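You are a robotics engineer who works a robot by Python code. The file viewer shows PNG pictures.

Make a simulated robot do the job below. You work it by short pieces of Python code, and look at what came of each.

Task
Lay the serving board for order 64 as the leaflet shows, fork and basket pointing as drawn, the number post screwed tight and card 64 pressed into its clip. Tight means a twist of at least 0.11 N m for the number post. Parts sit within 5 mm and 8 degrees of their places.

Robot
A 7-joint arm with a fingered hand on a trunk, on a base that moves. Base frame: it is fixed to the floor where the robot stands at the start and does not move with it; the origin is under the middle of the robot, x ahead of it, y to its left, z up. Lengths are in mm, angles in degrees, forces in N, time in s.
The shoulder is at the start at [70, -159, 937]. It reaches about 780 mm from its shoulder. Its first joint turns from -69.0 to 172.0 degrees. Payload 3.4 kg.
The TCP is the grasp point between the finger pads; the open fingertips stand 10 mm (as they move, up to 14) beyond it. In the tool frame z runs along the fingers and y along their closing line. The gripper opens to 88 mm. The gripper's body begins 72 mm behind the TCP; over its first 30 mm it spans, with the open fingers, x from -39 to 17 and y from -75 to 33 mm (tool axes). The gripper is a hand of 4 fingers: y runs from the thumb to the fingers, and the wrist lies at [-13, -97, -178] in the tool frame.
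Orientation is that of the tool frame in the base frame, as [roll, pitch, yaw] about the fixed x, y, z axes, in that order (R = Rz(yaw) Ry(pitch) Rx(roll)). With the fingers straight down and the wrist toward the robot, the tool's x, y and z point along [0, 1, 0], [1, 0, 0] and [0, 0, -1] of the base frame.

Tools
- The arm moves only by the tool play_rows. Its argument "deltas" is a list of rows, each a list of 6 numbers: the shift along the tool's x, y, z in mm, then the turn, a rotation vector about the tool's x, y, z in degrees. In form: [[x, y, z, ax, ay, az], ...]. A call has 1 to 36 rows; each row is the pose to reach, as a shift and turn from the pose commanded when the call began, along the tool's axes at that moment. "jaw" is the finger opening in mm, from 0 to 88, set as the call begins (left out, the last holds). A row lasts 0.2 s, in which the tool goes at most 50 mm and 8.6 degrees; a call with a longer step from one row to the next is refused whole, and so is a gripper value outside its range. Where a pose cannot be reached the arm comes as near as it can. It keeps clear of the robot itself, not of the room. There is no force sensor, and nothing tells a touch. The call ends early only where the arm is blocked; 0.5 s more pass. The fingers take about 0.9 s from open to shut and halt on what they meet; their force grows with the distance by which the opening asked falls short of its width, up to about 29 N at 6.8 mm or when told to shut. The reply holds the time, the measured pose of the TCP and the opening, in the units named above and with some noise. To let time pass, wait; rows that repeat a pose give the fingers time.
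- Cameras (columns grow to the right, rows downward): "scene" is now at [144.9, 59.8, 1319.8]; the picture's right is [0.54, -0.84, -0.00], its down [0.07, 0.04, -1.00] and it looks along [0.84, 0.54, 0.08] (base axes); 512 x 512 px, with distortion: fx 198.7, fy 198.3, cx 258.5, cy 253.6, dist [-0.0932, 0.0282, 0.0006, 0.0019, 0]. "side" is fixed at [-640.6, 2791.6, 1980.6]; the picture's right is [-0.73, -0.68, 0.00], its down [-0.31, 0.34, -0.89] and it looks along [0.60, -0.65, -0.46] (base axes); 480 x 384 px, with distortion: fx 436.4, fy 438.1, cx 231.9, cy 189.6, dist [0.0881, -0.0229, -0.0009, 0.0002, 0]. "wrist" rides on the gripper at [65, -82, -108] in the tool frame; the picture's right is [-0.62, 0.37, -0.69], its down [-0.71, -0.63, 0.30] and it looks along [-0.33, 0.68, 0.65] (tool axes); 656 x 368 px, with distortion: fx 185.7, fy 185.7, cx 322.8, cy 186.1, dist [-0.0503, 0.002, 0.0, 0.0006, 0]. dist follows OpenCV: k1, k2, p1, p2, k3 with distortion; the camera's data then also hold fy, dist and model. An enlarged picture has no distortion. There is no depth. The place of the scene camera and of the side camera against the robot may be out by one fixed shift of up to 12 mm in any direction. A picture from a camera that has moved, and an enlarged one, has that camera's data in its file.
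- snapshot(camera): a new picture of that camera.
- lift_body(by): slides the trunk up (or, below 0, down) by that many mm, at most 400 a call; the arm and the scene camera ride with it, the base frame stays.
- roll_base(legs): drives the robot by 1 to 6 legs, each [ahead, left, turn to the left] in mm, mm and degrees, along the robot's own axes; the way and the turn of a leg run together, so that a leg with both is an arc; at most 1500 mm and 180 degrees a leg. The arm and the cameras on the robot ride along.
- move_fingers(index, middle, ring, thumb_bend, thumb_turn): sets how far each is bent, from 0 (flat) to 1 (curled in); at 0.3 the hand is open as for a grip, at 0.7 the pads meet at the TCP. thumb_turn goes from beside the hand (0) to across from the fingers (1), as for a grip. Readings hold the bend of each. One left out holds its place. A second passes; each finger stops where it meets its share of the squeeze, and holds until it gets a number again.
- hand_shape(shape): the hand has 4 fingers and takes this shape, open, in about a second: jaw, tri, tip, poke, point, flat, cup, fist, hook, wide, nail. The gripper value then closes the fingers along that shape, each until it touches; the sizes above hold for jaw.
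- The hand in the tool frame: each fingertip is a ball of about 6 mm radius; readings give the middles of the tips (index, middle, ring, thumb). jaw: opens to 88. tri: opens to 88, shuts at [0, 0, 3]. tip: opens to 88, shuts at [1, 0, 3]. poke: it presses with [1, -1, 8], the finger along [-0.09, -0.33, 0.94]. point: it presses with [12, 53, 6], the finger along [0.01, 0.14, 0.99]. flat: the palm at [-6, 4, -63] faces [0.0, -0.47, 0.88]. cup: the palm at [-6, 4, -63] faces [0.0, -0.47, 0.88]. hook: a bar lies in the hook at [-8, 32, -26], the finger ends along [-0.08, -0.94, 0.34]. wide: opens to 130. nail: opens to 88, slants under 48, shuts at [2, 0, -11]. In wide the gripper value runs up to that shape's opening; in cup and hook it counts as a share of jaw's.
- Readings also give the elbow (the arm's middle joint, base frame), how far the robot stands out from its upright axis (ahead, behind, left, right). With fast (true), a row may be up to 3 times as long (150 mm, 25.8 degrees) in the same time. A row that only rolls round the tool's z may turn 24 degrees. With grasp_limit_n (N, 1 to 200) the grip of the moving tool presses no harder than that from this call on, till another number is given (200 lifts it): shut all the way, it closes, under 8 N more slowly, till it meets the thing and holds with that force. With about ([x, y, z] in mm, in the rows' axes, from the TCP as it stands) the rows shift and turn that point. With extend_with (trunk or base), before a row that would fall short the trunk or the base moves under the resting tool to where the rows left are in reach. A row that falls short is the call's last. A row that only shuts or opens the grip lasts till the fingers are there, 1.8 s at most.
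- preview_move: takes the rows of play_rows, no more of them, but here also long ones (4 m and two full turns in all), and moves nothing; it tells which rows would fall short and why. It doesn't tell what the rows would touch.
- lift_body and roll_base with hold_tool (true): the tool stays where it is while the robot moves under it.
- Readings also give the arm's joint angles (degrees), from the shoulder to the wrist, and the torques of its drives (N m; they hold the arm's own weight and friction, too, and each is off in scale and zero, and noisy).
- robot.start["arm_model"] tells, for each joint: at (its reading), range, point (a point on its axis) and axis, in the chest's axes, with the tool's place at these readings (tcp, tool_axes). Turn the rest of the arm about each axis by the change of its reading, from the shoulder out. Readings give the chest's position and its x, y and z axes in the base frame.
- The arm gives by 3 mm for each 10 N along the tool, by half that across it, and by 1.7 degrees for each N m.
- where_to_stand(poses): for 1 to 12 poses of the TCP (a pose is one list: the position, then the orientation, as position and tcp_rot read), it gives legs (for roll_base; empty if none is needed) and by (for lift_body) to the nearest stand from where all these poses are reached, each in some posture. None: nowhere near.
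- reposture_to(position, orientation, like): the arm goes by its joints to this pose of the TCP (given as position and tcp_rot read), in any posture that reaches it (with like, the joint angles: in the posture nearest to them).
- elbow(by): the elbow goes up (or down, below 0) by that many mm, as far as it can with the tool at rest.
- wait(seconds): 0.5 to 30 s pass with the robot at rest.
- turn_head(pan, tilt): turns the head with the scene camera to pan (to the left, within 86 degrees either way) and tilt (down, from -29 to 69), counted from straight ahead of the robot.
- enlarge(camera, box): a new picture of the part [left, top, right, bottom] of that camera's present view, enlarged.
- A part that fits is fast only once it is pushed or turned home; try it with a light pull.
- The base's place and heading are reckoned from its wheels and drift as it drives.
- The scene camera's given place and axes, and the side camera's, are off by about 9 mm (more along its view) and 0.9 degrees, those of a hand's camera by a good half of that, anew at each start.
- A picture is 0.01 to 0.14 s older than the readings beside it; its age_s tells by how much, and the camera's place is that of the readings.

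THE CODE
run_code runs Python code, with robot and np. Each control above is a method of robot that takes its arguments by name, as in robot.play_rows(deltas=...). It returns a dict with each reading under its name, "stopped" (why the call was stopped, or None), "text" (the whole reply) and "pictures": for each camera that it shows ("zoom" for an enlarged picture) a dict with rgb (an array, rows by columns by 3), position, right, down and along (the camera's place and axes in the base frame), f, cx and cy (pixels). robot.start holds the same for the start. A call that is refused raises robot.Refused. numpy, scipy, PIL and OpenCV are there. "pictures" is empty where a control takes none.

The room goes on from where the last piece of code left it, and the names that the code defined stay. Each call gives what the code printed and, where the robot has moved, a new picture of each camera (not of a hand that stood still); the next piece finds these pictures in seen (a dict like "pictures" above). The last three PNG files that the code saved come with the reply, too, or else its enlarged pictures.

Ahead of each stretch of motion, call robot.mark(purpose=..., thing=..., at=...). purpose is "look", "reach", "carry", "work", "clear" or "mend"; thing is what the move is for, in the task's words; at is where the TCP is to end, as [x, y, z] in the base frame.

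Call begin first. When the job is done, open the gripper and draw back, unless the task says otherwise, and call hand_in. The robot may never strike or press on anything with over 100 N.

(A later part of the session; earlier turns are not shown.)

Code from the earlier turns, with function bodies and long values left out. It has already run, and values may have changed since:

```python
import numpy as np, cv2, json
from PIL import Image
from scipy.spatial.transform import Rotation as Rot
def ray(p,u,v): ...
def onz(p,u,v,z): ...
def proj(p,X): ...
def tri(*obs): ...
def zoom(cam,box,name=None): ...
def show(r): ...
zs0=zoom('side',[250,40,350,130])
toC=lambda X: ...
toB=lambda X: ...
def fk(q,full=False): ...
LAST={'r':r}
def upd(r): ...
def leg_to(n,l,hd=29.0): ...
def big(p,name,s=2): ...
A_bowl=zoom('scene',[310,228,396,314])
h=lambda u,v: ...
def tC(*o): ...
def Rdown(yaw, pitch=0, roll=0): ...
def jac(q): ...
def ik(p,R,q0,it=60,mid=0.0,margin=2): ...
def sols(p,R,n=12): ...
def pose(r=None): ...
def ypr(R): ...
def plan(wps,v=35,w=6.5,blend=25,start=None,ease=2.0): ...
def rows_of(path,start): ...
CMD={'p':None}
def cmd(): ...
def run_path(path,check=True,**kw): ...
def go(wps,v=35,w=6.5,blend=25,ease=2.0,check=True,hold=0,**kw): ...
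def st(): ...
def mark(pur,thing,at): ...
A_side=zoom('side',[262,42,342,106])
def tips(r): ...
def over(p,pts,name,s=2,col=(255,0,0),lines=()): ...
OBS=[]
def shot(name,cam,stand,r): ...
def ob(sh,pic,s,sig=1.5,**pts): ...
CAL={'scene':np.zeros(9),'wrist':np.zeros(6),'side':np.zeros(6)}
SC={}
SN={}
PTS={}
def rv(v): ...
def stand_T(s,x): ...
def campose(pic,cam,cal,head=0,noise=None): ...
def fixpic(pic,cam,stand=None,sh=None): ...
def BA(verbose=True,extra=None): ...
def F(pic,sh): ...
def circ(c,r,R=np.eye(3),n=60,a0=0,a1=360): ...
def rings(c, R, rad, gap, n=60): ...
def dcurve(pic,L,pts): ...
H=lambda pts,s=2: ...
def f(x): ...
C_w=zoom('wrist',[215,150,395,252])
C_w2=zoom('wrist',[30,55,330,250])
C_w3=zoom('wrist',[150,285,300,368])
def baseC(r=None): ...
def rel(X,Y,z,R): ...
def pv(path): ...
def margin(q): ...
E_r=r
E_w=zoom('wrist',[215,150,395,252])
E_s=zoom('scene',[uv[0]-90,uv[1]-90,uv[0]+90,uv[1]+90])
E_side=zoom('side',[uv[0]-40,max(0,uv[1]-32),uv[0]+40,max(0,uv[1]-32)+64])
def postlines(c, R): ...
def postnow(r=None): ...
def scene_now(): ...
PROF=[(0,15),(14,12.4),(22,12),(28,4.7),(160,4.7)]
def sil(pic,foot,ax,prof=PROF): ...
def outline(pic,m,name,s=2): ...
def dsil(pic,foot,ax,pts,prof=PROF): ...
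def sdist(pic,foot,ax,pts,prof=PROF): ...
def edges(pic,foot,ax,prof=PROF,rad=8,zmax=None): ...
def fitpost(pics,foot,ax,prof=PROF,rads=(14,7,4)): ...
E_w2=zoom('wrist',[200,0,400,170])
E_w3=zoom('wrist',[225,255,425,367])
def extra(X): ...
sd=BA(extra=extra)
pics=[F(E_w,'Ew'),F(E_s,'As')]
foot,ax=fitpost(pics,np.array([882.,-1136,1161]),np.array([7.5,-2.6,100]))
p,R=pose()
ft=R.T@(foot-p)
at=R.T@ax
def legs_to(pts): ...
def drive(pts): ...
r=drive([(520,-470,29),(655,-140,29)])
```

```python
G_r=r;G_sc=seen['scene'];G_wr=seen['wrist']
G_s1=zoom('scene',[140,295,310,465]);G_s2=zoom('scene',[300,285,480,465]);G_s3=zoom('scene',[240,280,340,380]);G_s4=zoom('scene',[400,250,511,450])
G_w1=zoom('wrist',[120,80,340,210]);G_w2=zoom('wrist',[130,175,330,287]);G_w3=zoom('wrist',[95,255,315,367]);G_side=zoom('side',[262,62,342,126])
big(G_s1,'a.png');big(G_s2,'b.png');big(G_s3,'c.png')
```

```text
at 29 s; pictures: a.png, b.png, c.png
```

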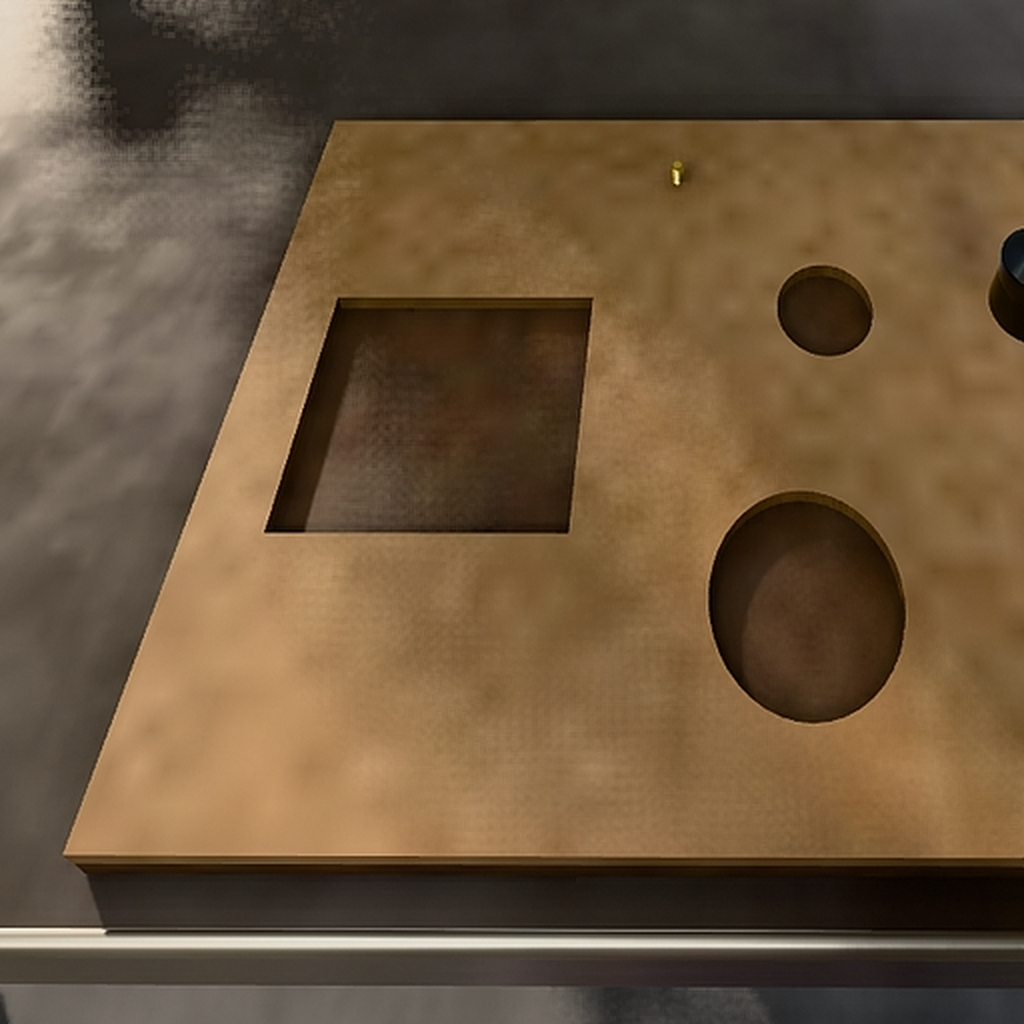

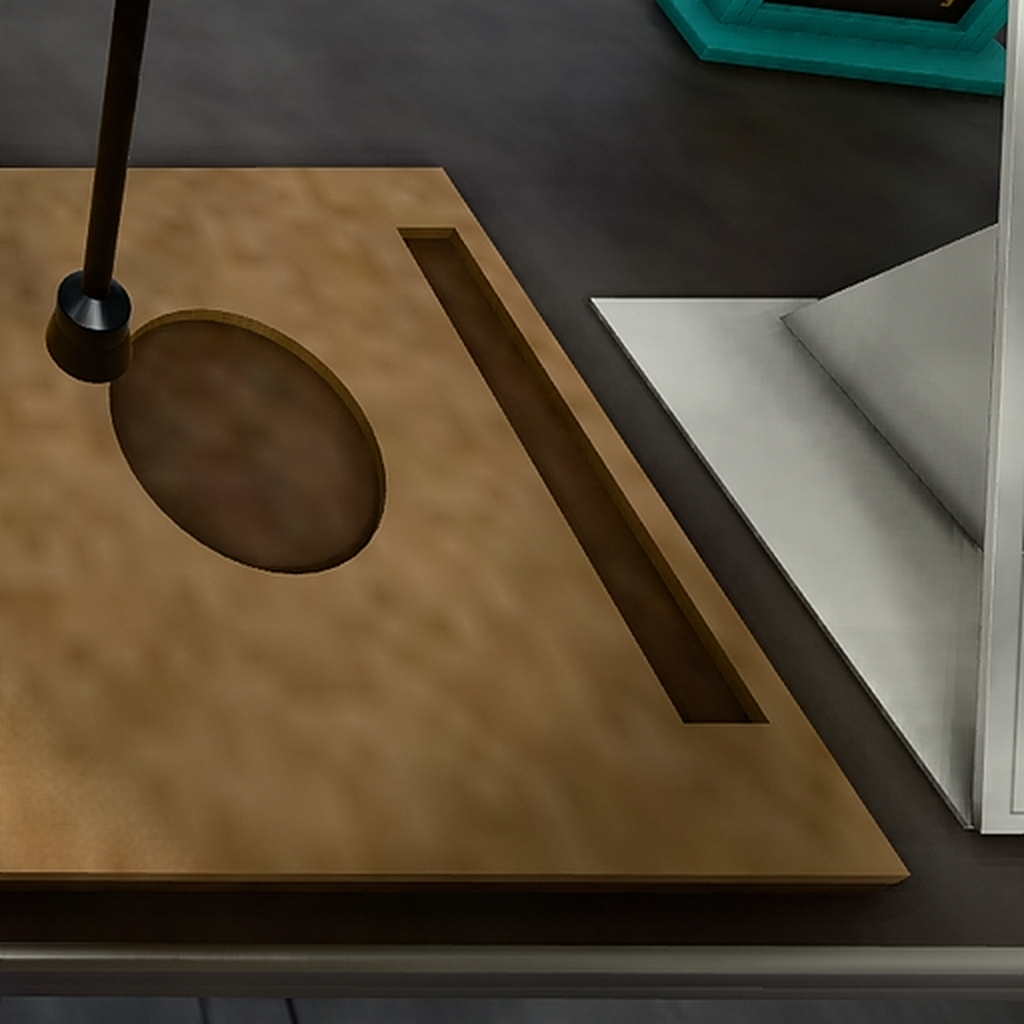

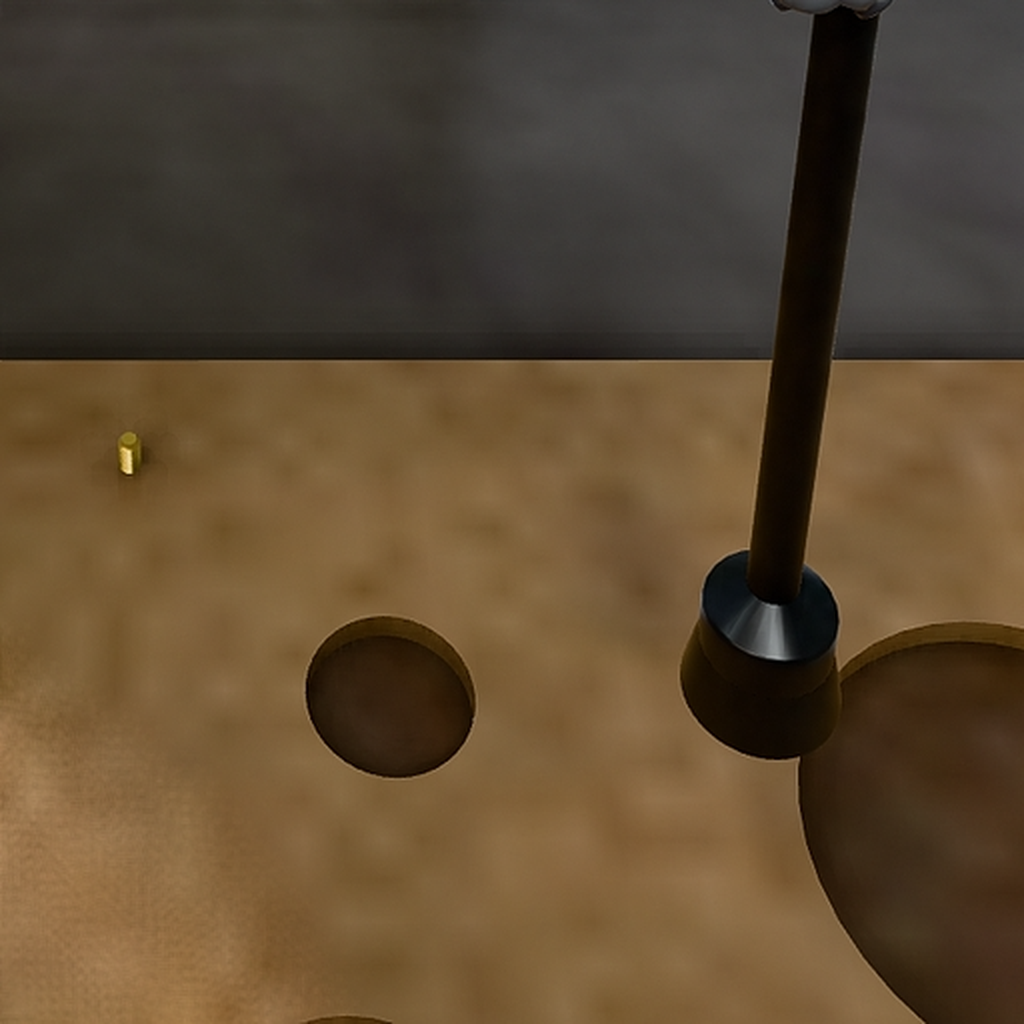

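```python
big(G_w1,'a.png');big(G_w2,'b.png');big(G_side,'c.png')
```

```text
at 29 s; pictures: a.png, b.png, c.png
```

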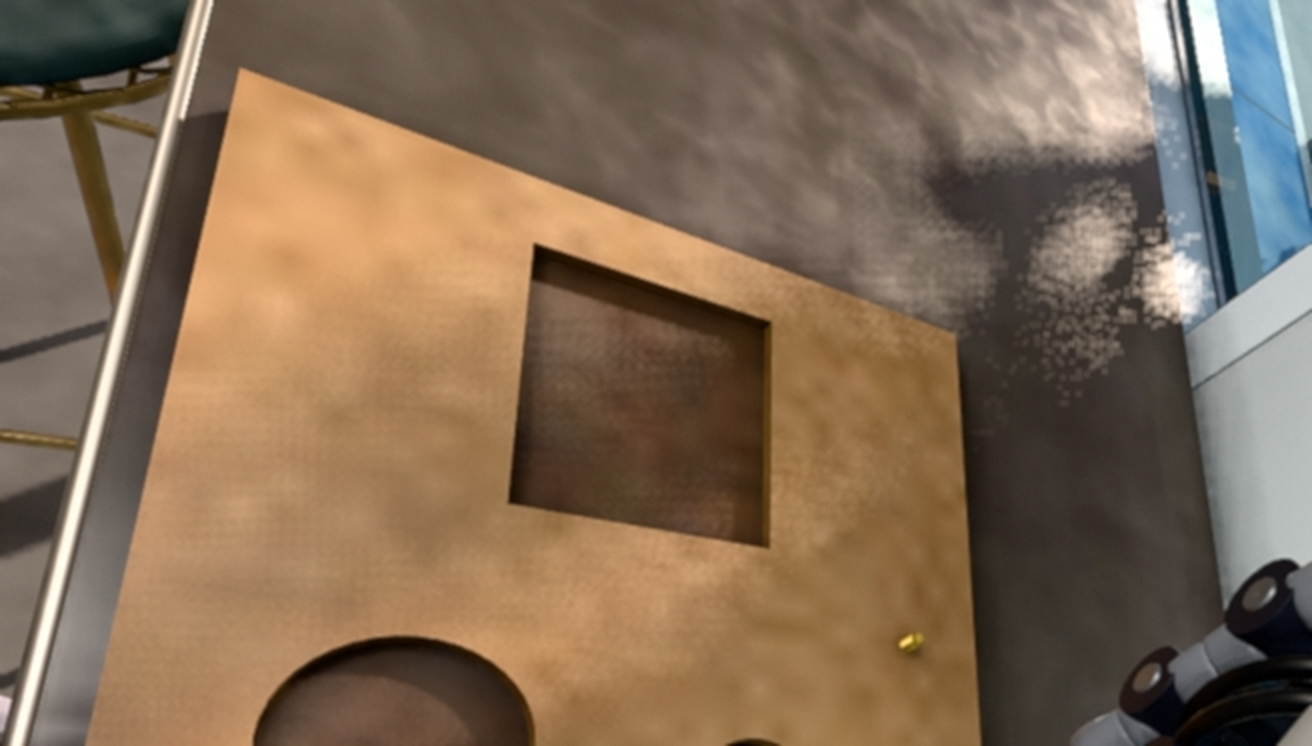

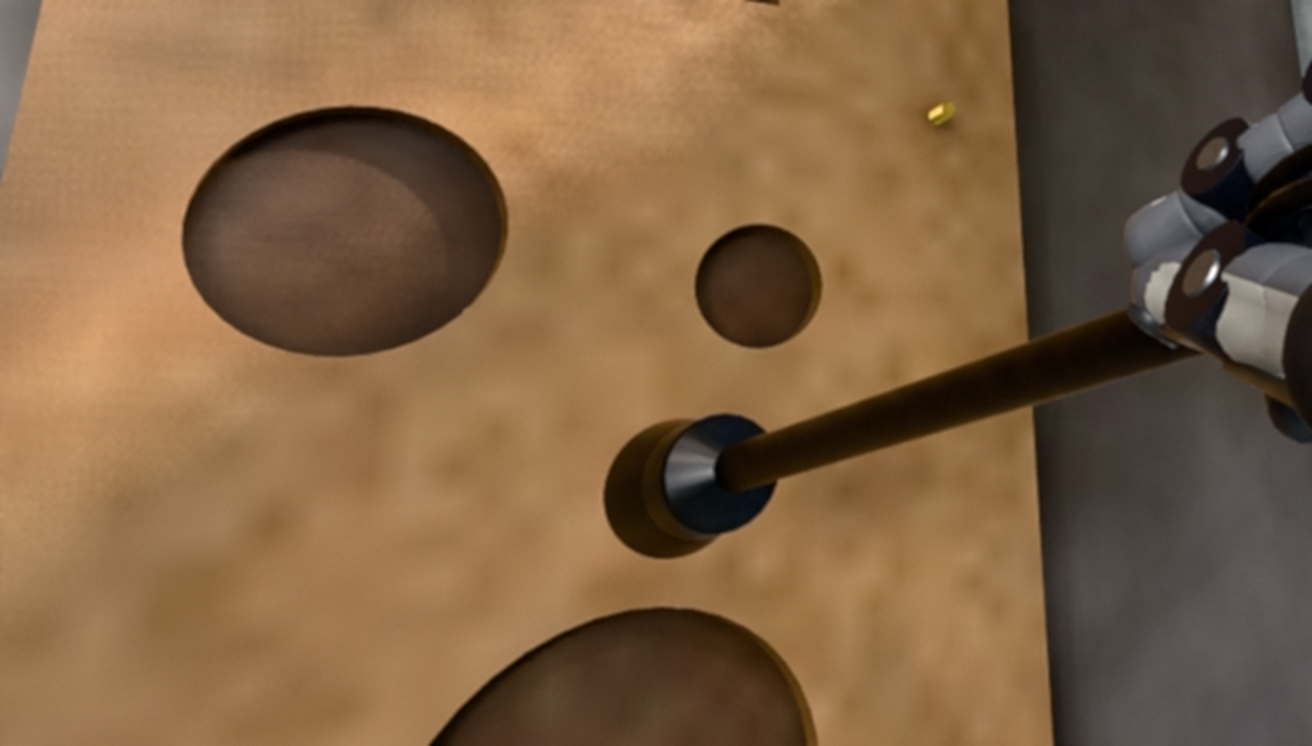

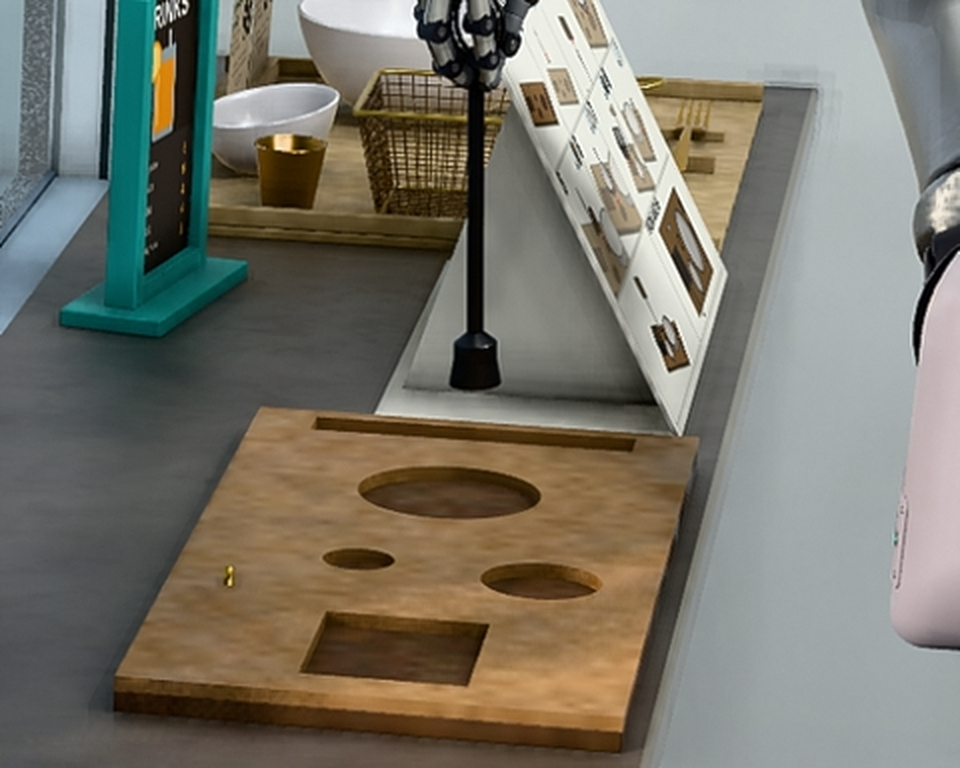

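```python
big(G_s4,'a.png');big(G_w3,'b.png')
```

```text
at 29 s; pictures: a.png, b.png
```

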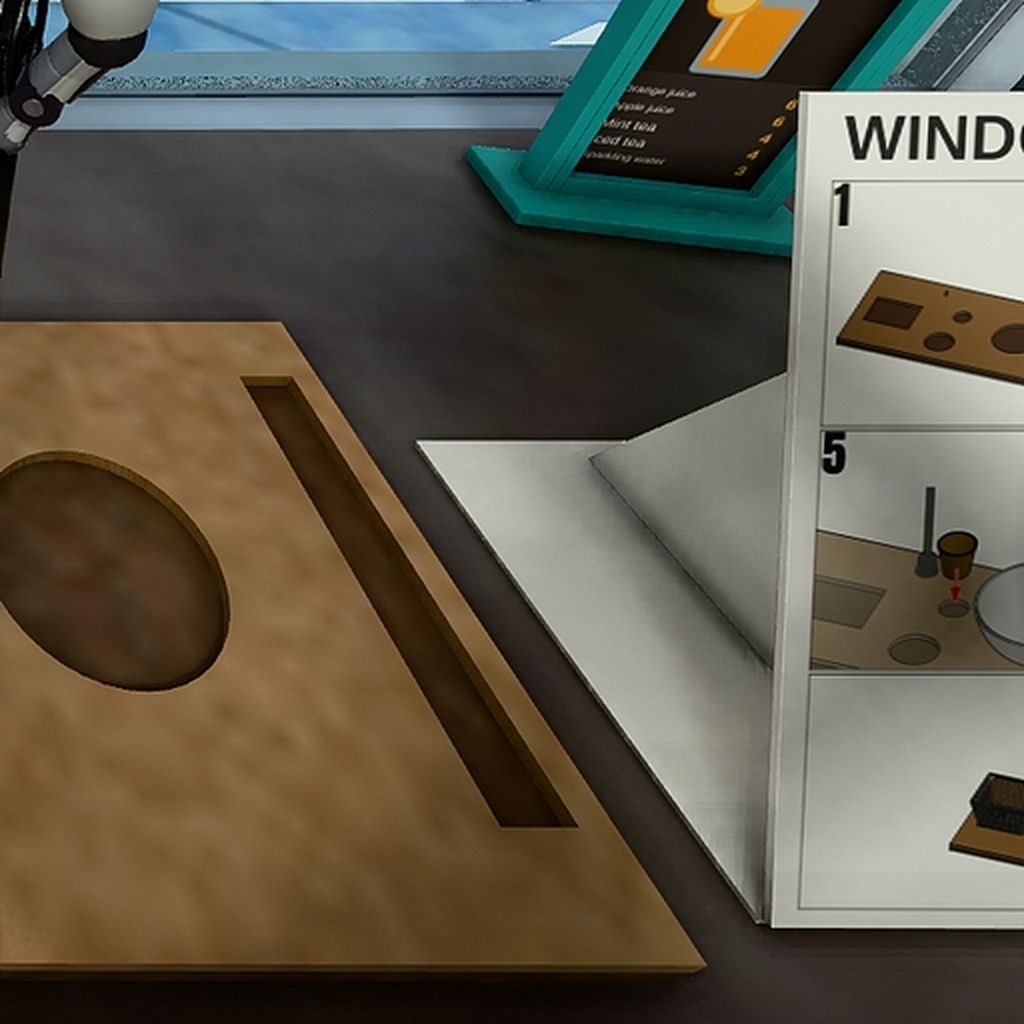

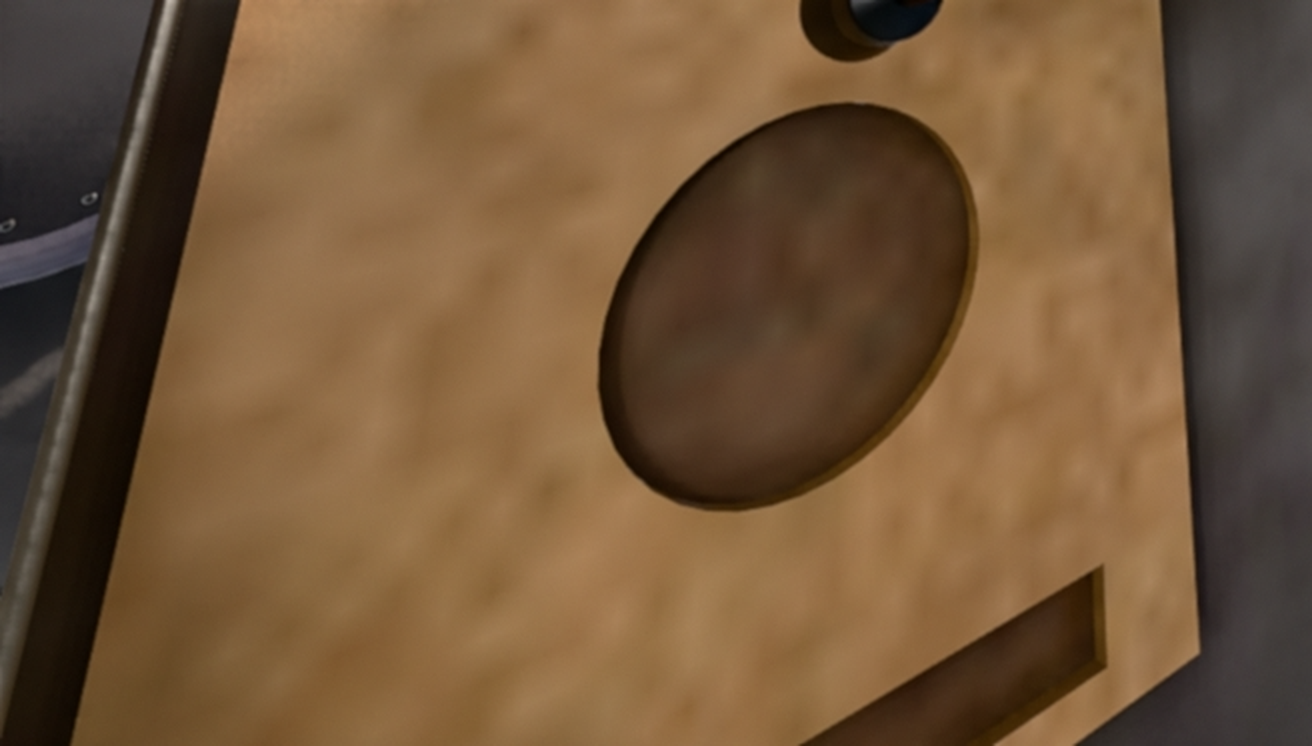

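```python
shot('Gs','scene',2,G_r);shot('Gw','wrist',2,G_r)
ob('Gs',G_s1,2,1.2,bNL=(63,854),bFL=(334,120),kFL=(337,298),kFR=(593,298),kNL=(264,532),kNR=(569,532))
ob('Gs',G_s2,2,1.2,bFR=(443,168),bNR=(910,876),sFL=(397,228),sFR=(456,228),sNL=(683,722),sNR=(770,723),footL=(590,298),leafBL=(981,833))
ob('Gs',G_s3,2,1.5,studtop=(129,439))
ob('Gs',G_s4,2,1.5,leafTL=(803,93),leafBL=(771,927),footL=(416,441))
ob('Gw',G_w1,2,1.5,bNL=(240,67),bFL=(956,333),kNL=(534,243),kFL=(771,321),kFR=(770,548),kNR=(509,503),studtop=(917,640))
ob('Gw',G_w2,2,1.5,studtop=(948,110))
ob('Gw',G_w3,2,1.5,sFL=(1104,564),sFR=(1107,667),bFR=(1200,652))
ob('side',G_side,2,1.5,bFL=(115,675),bNL=(623,732),bNR=(698,437),bFR=(260,406),kFL=(300,672),kNL=(470,686),kNR=(489,624),kFR=(326,611),sFR=(316,417),sNR=(635,438),studtop=(230,567),leafBL=(681,434),leafBR=(728,268),footL=(375,413))
OBS[:]=[o for o in OBS if not(o[0]=='leafTR' and o[2] is A_side) and not(o[2] is zs0)]
def extra(X):
    g=lambda n:X[n]
    e=[(g('leafTL')[2]-g('leafTR')[2])/.5,(g('leafBL')[2]-g('leafBR')[2])/.5,(g('rAf')[2]-g('rAn')[2])/.3,(g('c46TL')[2]-g('c64TR')[2])/.5,(g('c46TR')[2]-g('c64TL')[2])/.5,(g('stemtop')[0]-g('peg')[0])/.5,(g('stemtop')[1]-g('peg')[1])/.5,(g('leafBR')[2]-g('footR')[2]+1.5)/1.5,(g('footL')[2]-g('footR')[2])/.3]
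    for k in ('bNR','bFL','bFR','kFL','kFR','kNL','kNR','sFL','sFR','sNR'): e.append((g(k)[2]-g('bNL')[2])/.2)
    return e
sd=BA(extra=extra)
def loc(X,s):  # world -> stand's own (odometry) frame, counter coords
    if s not in SC: return toC(X)
    R,t=stand_T(s,SC[s]);return toC((np.array(X)-t)@R)
def Floc(pic,cam,sh=None):
    o,R=campose(pic,cam,CAL[cam],LAST['r']['robot x, y, heading'][2],SN.get(sh))
    if cam=='side':
        if CUR[0] in SC: Rs,t=stand_T(CUR[0],SC[CUR[0]]);o=Rs.T@(o-t);R=Rs.T@R
    q=dict(pic);q.update(position=o,right=R[:,0],down=R[:,1],along=R[:,2]);return q
CUR=[2]
for n in PTS:
    if n[0] in 'bksl' or n[:4]=='foot': print(n,toC(PTS[n]),loc(PTS[n],2),sd[n])
pics=[Floc(G_w2,'wrist','Gw'),Floc(G_s3,'scene','Gs')]
p,R=pose()
foot,ax=fitpost(pics,p+R@[0,0,177],np.array([1,-2.6,100]),rads=(20,14,7,4))
outline(pics[0],sil(pics[0],foot,ax),'b.png');outline(pics[1],sil(pics[1],foot,ax),'c.png')
outline(Floc(G_side,'side'),sil(Floc(G_side,'side'),foot,ax),'a.png')
ft=R.T@(foot-p);at=R.T@ax;print('foot in tool',ft,'axis',at*100,'at z=3',ft+at*(3-ft[2])/at[2])
```

```text
rms 0.71 [('leafTR', 'As', [-1.3, -3.1]), ('bNL', 'side', [0.1, -9.2])]
{'scene': [-0.52, 0.32, 0.3, -4.74, 4.61, 2.6, -6.48, 0.53, -6.0], 'wrist': [0.05, 0.22, -0.03, 3.45, 3.04, -0.7], 'side': [-0.39, 0.15, 0.01, 8.03, 7.82, -45.21]} 
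sd [0.09, 0.12, 0.08, 3.26, 4.25, 2.05, 2.49, 3.38, 4.01, 0.1, 0.1, 0.09, 0.48, 0.49, 0.62, 0.08, 0.15, 0.13, 10.3, 5.11, 10.87] 
 {0: [-3.66, -12.16, 0.32], 2: [3.98, -6.24, -0.05]}
bFL [1180.3   60.4 1065.8] [1179.6   68.3 1065.8] [2.9 3.3 1.3]
bFR [1177.  -487.4 1065.8] [1176.9 -479.5 1065.8] [1.9 2.  1.3]
bNL [ 906.9   61.6 1065.8] [ 906.3   69.2 1065.8] [2.7 3.3 1.3]
bNR [ 903.3 -484.8 1065.8] [ 903.2 -477.2 1065.8] [1.6 2.  1.3]
baskFL [ 1181.1 -1008.6  1139.9] [ 1181.4 -1000.7  1139.9] [1.2 1.1 1.4]
footR [1104.  -951.6 1054.5] [1104.2 -943.8 1054.5] [1.  0.9 1.2]
leafBL [ 916.  -526.7 1053.8] [ 915.9 -519.  1053.8] [1.5 1.8 1.2]
leafBR [ 913.4 -948.8 1053.9] [ 913.7 -941.2 1053.9] [0.8 0.9 1.2]
leafTL [1068.5 -527.3 1314. ] [1068.4 -519.5 1314. ] [1.5 1.8 0.7]
leafTR [1063.7 -950.7 1313.8] [1064.  -942.9 1313.8] [0.9 0.9 0.7]
stemtop [ 1069.8 -1196.2  1248.3] [ 1070.3 -1188.4  1248.3] [0.7 0.4 0.8]
studtop [1143.4 -117.2 1076.2] [1142.9 -109.4 1076.2] [2.4 2.8 1.4]
footL [1107.7 -524.9 1054.5] [1107.6 -517.1 1054.5] [1.9 2.  1.2]
kFL [1083.4   30.5 1065.8] [1082.8   38.3 1065.8] [2.7 3.2 1.3]
kFR [1083.   -81.2 1065.8] [1082.5  -73.4 1065.8] [2.5 2.9 1.3]
kNL [ 992.4   30.7 1065.8] [ 991.8   38.4 1065.8] [2.7 3.2 1.3]
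kNR [ 992.1  -80.8 1065.8] [ 991.6  -73.1 1065.8] [2.4 2.9 1.3]
sFL [1139.6 -444.2 1065.8] [1139.4 -436.3 1065.8] [1.9 2.1 1.3]
sFR [1139.3 -473.3 1065.8] [1139.1 -465.5 1065.8] [1.9 2.  1.3]
sNR [ 941.2 -471.8 1065.8] [ 941.1 -464.2 1065.8] [1.7 2.  1.3]
fit [1022.7 -237.4 1157.3    6.8    5.3] [136, 181] med 0.22
foot in tool [ -6.1 -16.1 178.2] axis [ -1.3   8.6 -99.6] at z=3 [-8.4 -1.   3. ]
at 29 s; pictures: b.png, c.png, a.png
```

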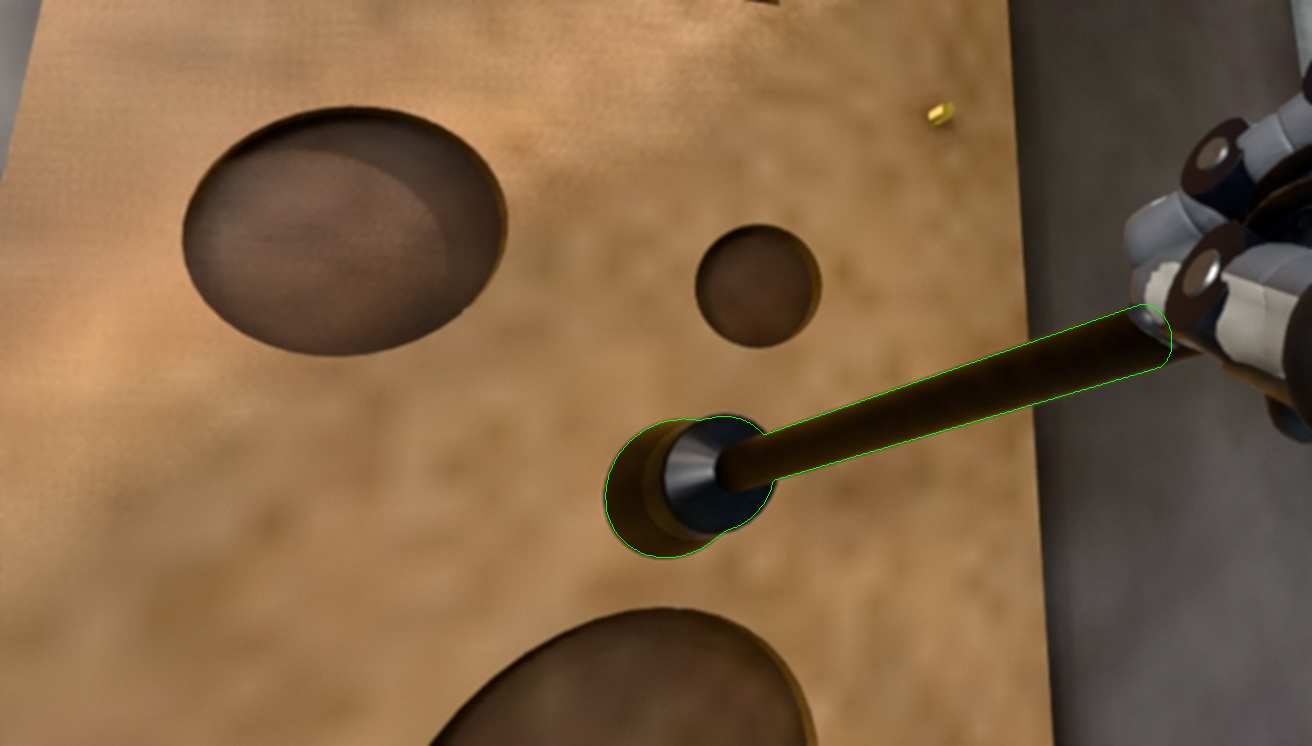

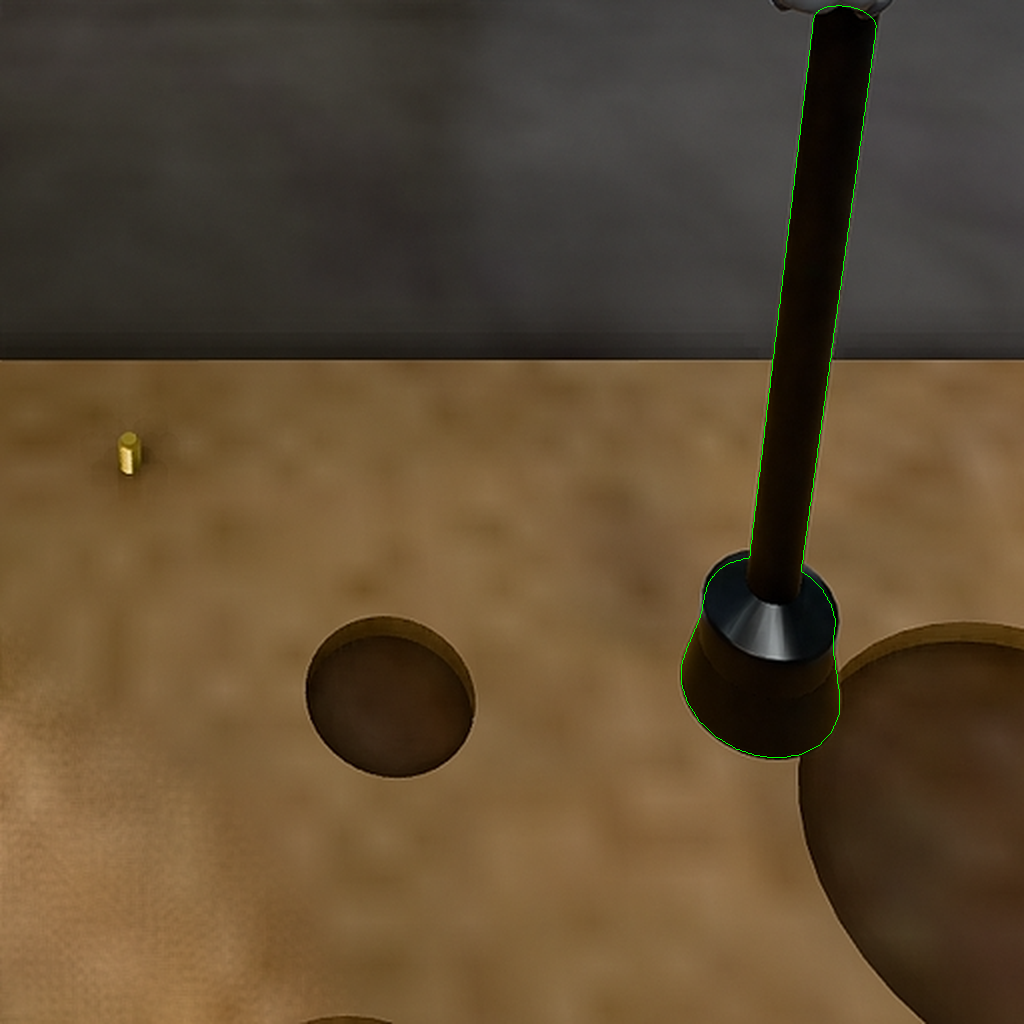

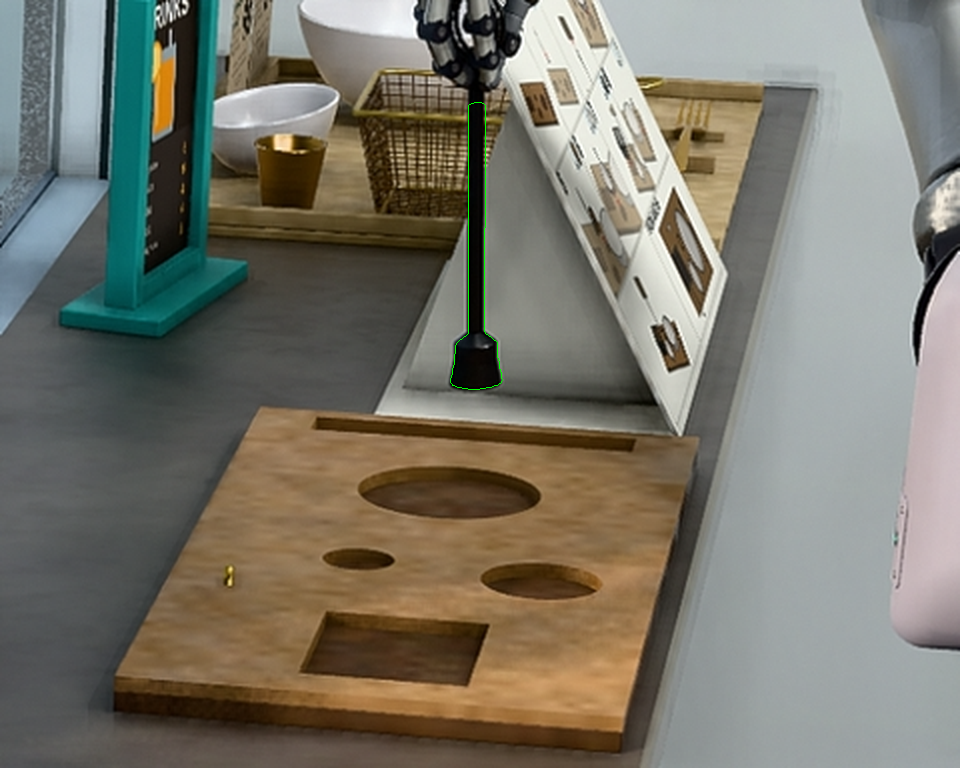

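```python
def align(a,b):
    a=a/np.linalg.norm(a);b=np.array(b,float)/np.linalg.norm(b);c=np.cross(a,b);s=np.linalg.norm(c)
    return np.eye(3) if s<1e-9 else Rot.from_rotvec(c/s*np.arctan2(s,a@b)).as_matrix()
def toolfor(footpos,yaw,ft,at):
    R=Rdown(yaw);R=align(R@at,[0,0,1])@R;return np.array(footpos,float)-R@ft,R
STUD=loc(PTS['studtop'],2)
tp,tR=toolfor(STUD+[0,0,10],108,ft,at);print(tp,ypr(tR))
mark('carry','number post',tp)
r=go([(tp+[-15,-15,25],Rdown(95)),(tp,tR)],v=20,w=5,ease=3,hold=1)
print(r['fingertips'])
def view(cam,X,half,asp=None):
    base={'scene':None,'wrist':None,'side':None}
    pic=Floc(robot.snapshot(camera=cam)['pictures'][cam],cam);u,v=proj(pic,toB(X))[0]
    Hh,Ww=pic['rgb'].shape[:2];hw=half;hh=half*Hh/Ww
    u=np.clip(u,hw,Ww-1-hw);v=np.clip(v,hh,Hh-1-hh)
    return zoom(cam,[u-hw,v-hh,u+hw,v+hh])
def measure_post(guess=None,tag='',hs=50):
    global ft,at
    p,R=pose();f0=p+R@ft;a0=R@at
    raw=[view('wrist',f0+a0*70,70),view('scene',f0+a0*60,hs),view('side',f0+a0*40,40)]
    pics=[Floc(q,c) for q,c in zip(raw,('wrist','scene','side'))]
    foot,ax=fitpost(pics,f0 if guess is None else guess,a0,rads=(24,14,7,4))
    ft=R.T@(foot-p);at=R.T@ax;print('foot-stud',foot-STUD,'foot in tool',ft,'axis',at*100,'at z=3',ft+at*(3-ft[2])/at[2])
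    for q,n in zip(pics,'abc'):
        outline(q,sil(q,foot,ax),n+'.png')
        im=np.array(Image.open(n+'.png'));u,v=(proj(q,toB(STUD))[0]+.5)*2-.5;cv2.circle(im,(int(round(u)),int(round(v))),2,(255,0,0),-1);Image.fromarray(im).save(n+'.png')
    return raw,foot,ax
PROF[:]=[(0,15),(14,12.6),(23.5,12.2),(29,4.7),(160,4.7)]
Hraw,foot,ax=measure_post();H_r=r
```

```text
[1134.7 -111.3 1265.1] [108.   -4.9  -0.7]
t 33.3 TCP [1135.3 -110.5 1264.2] ypr [108.   -4.7  -0.6] w 0.0 q [118.4, 24.9, 85.3, 65.3, -32.4, -87.0, -60.5] elbow [ 956.7 -381.9 1339.2] base [ 649.7 -130. ] 29.3 trunk 2.0
[[5.2, 0.2, 2.5], [-10.0, 6.1, 1.8], [-23.6, -4.1, -1.2], [0.1, -3.6, 1.0]]
fit [1145.6 -108.8 1086.2   -1.3   -0.3] [196, 128, 59] med 0.32
foot-stud [2.7 0.6 9.9] foot in tool [ -8.5 -16.2 177.4] axis [  0.3   8.3 -99.7] at z=3 [-8.  -1.7  3. ]
at 33 s; pictures: scene, wrist, side, a.png, b.png, c.png
```

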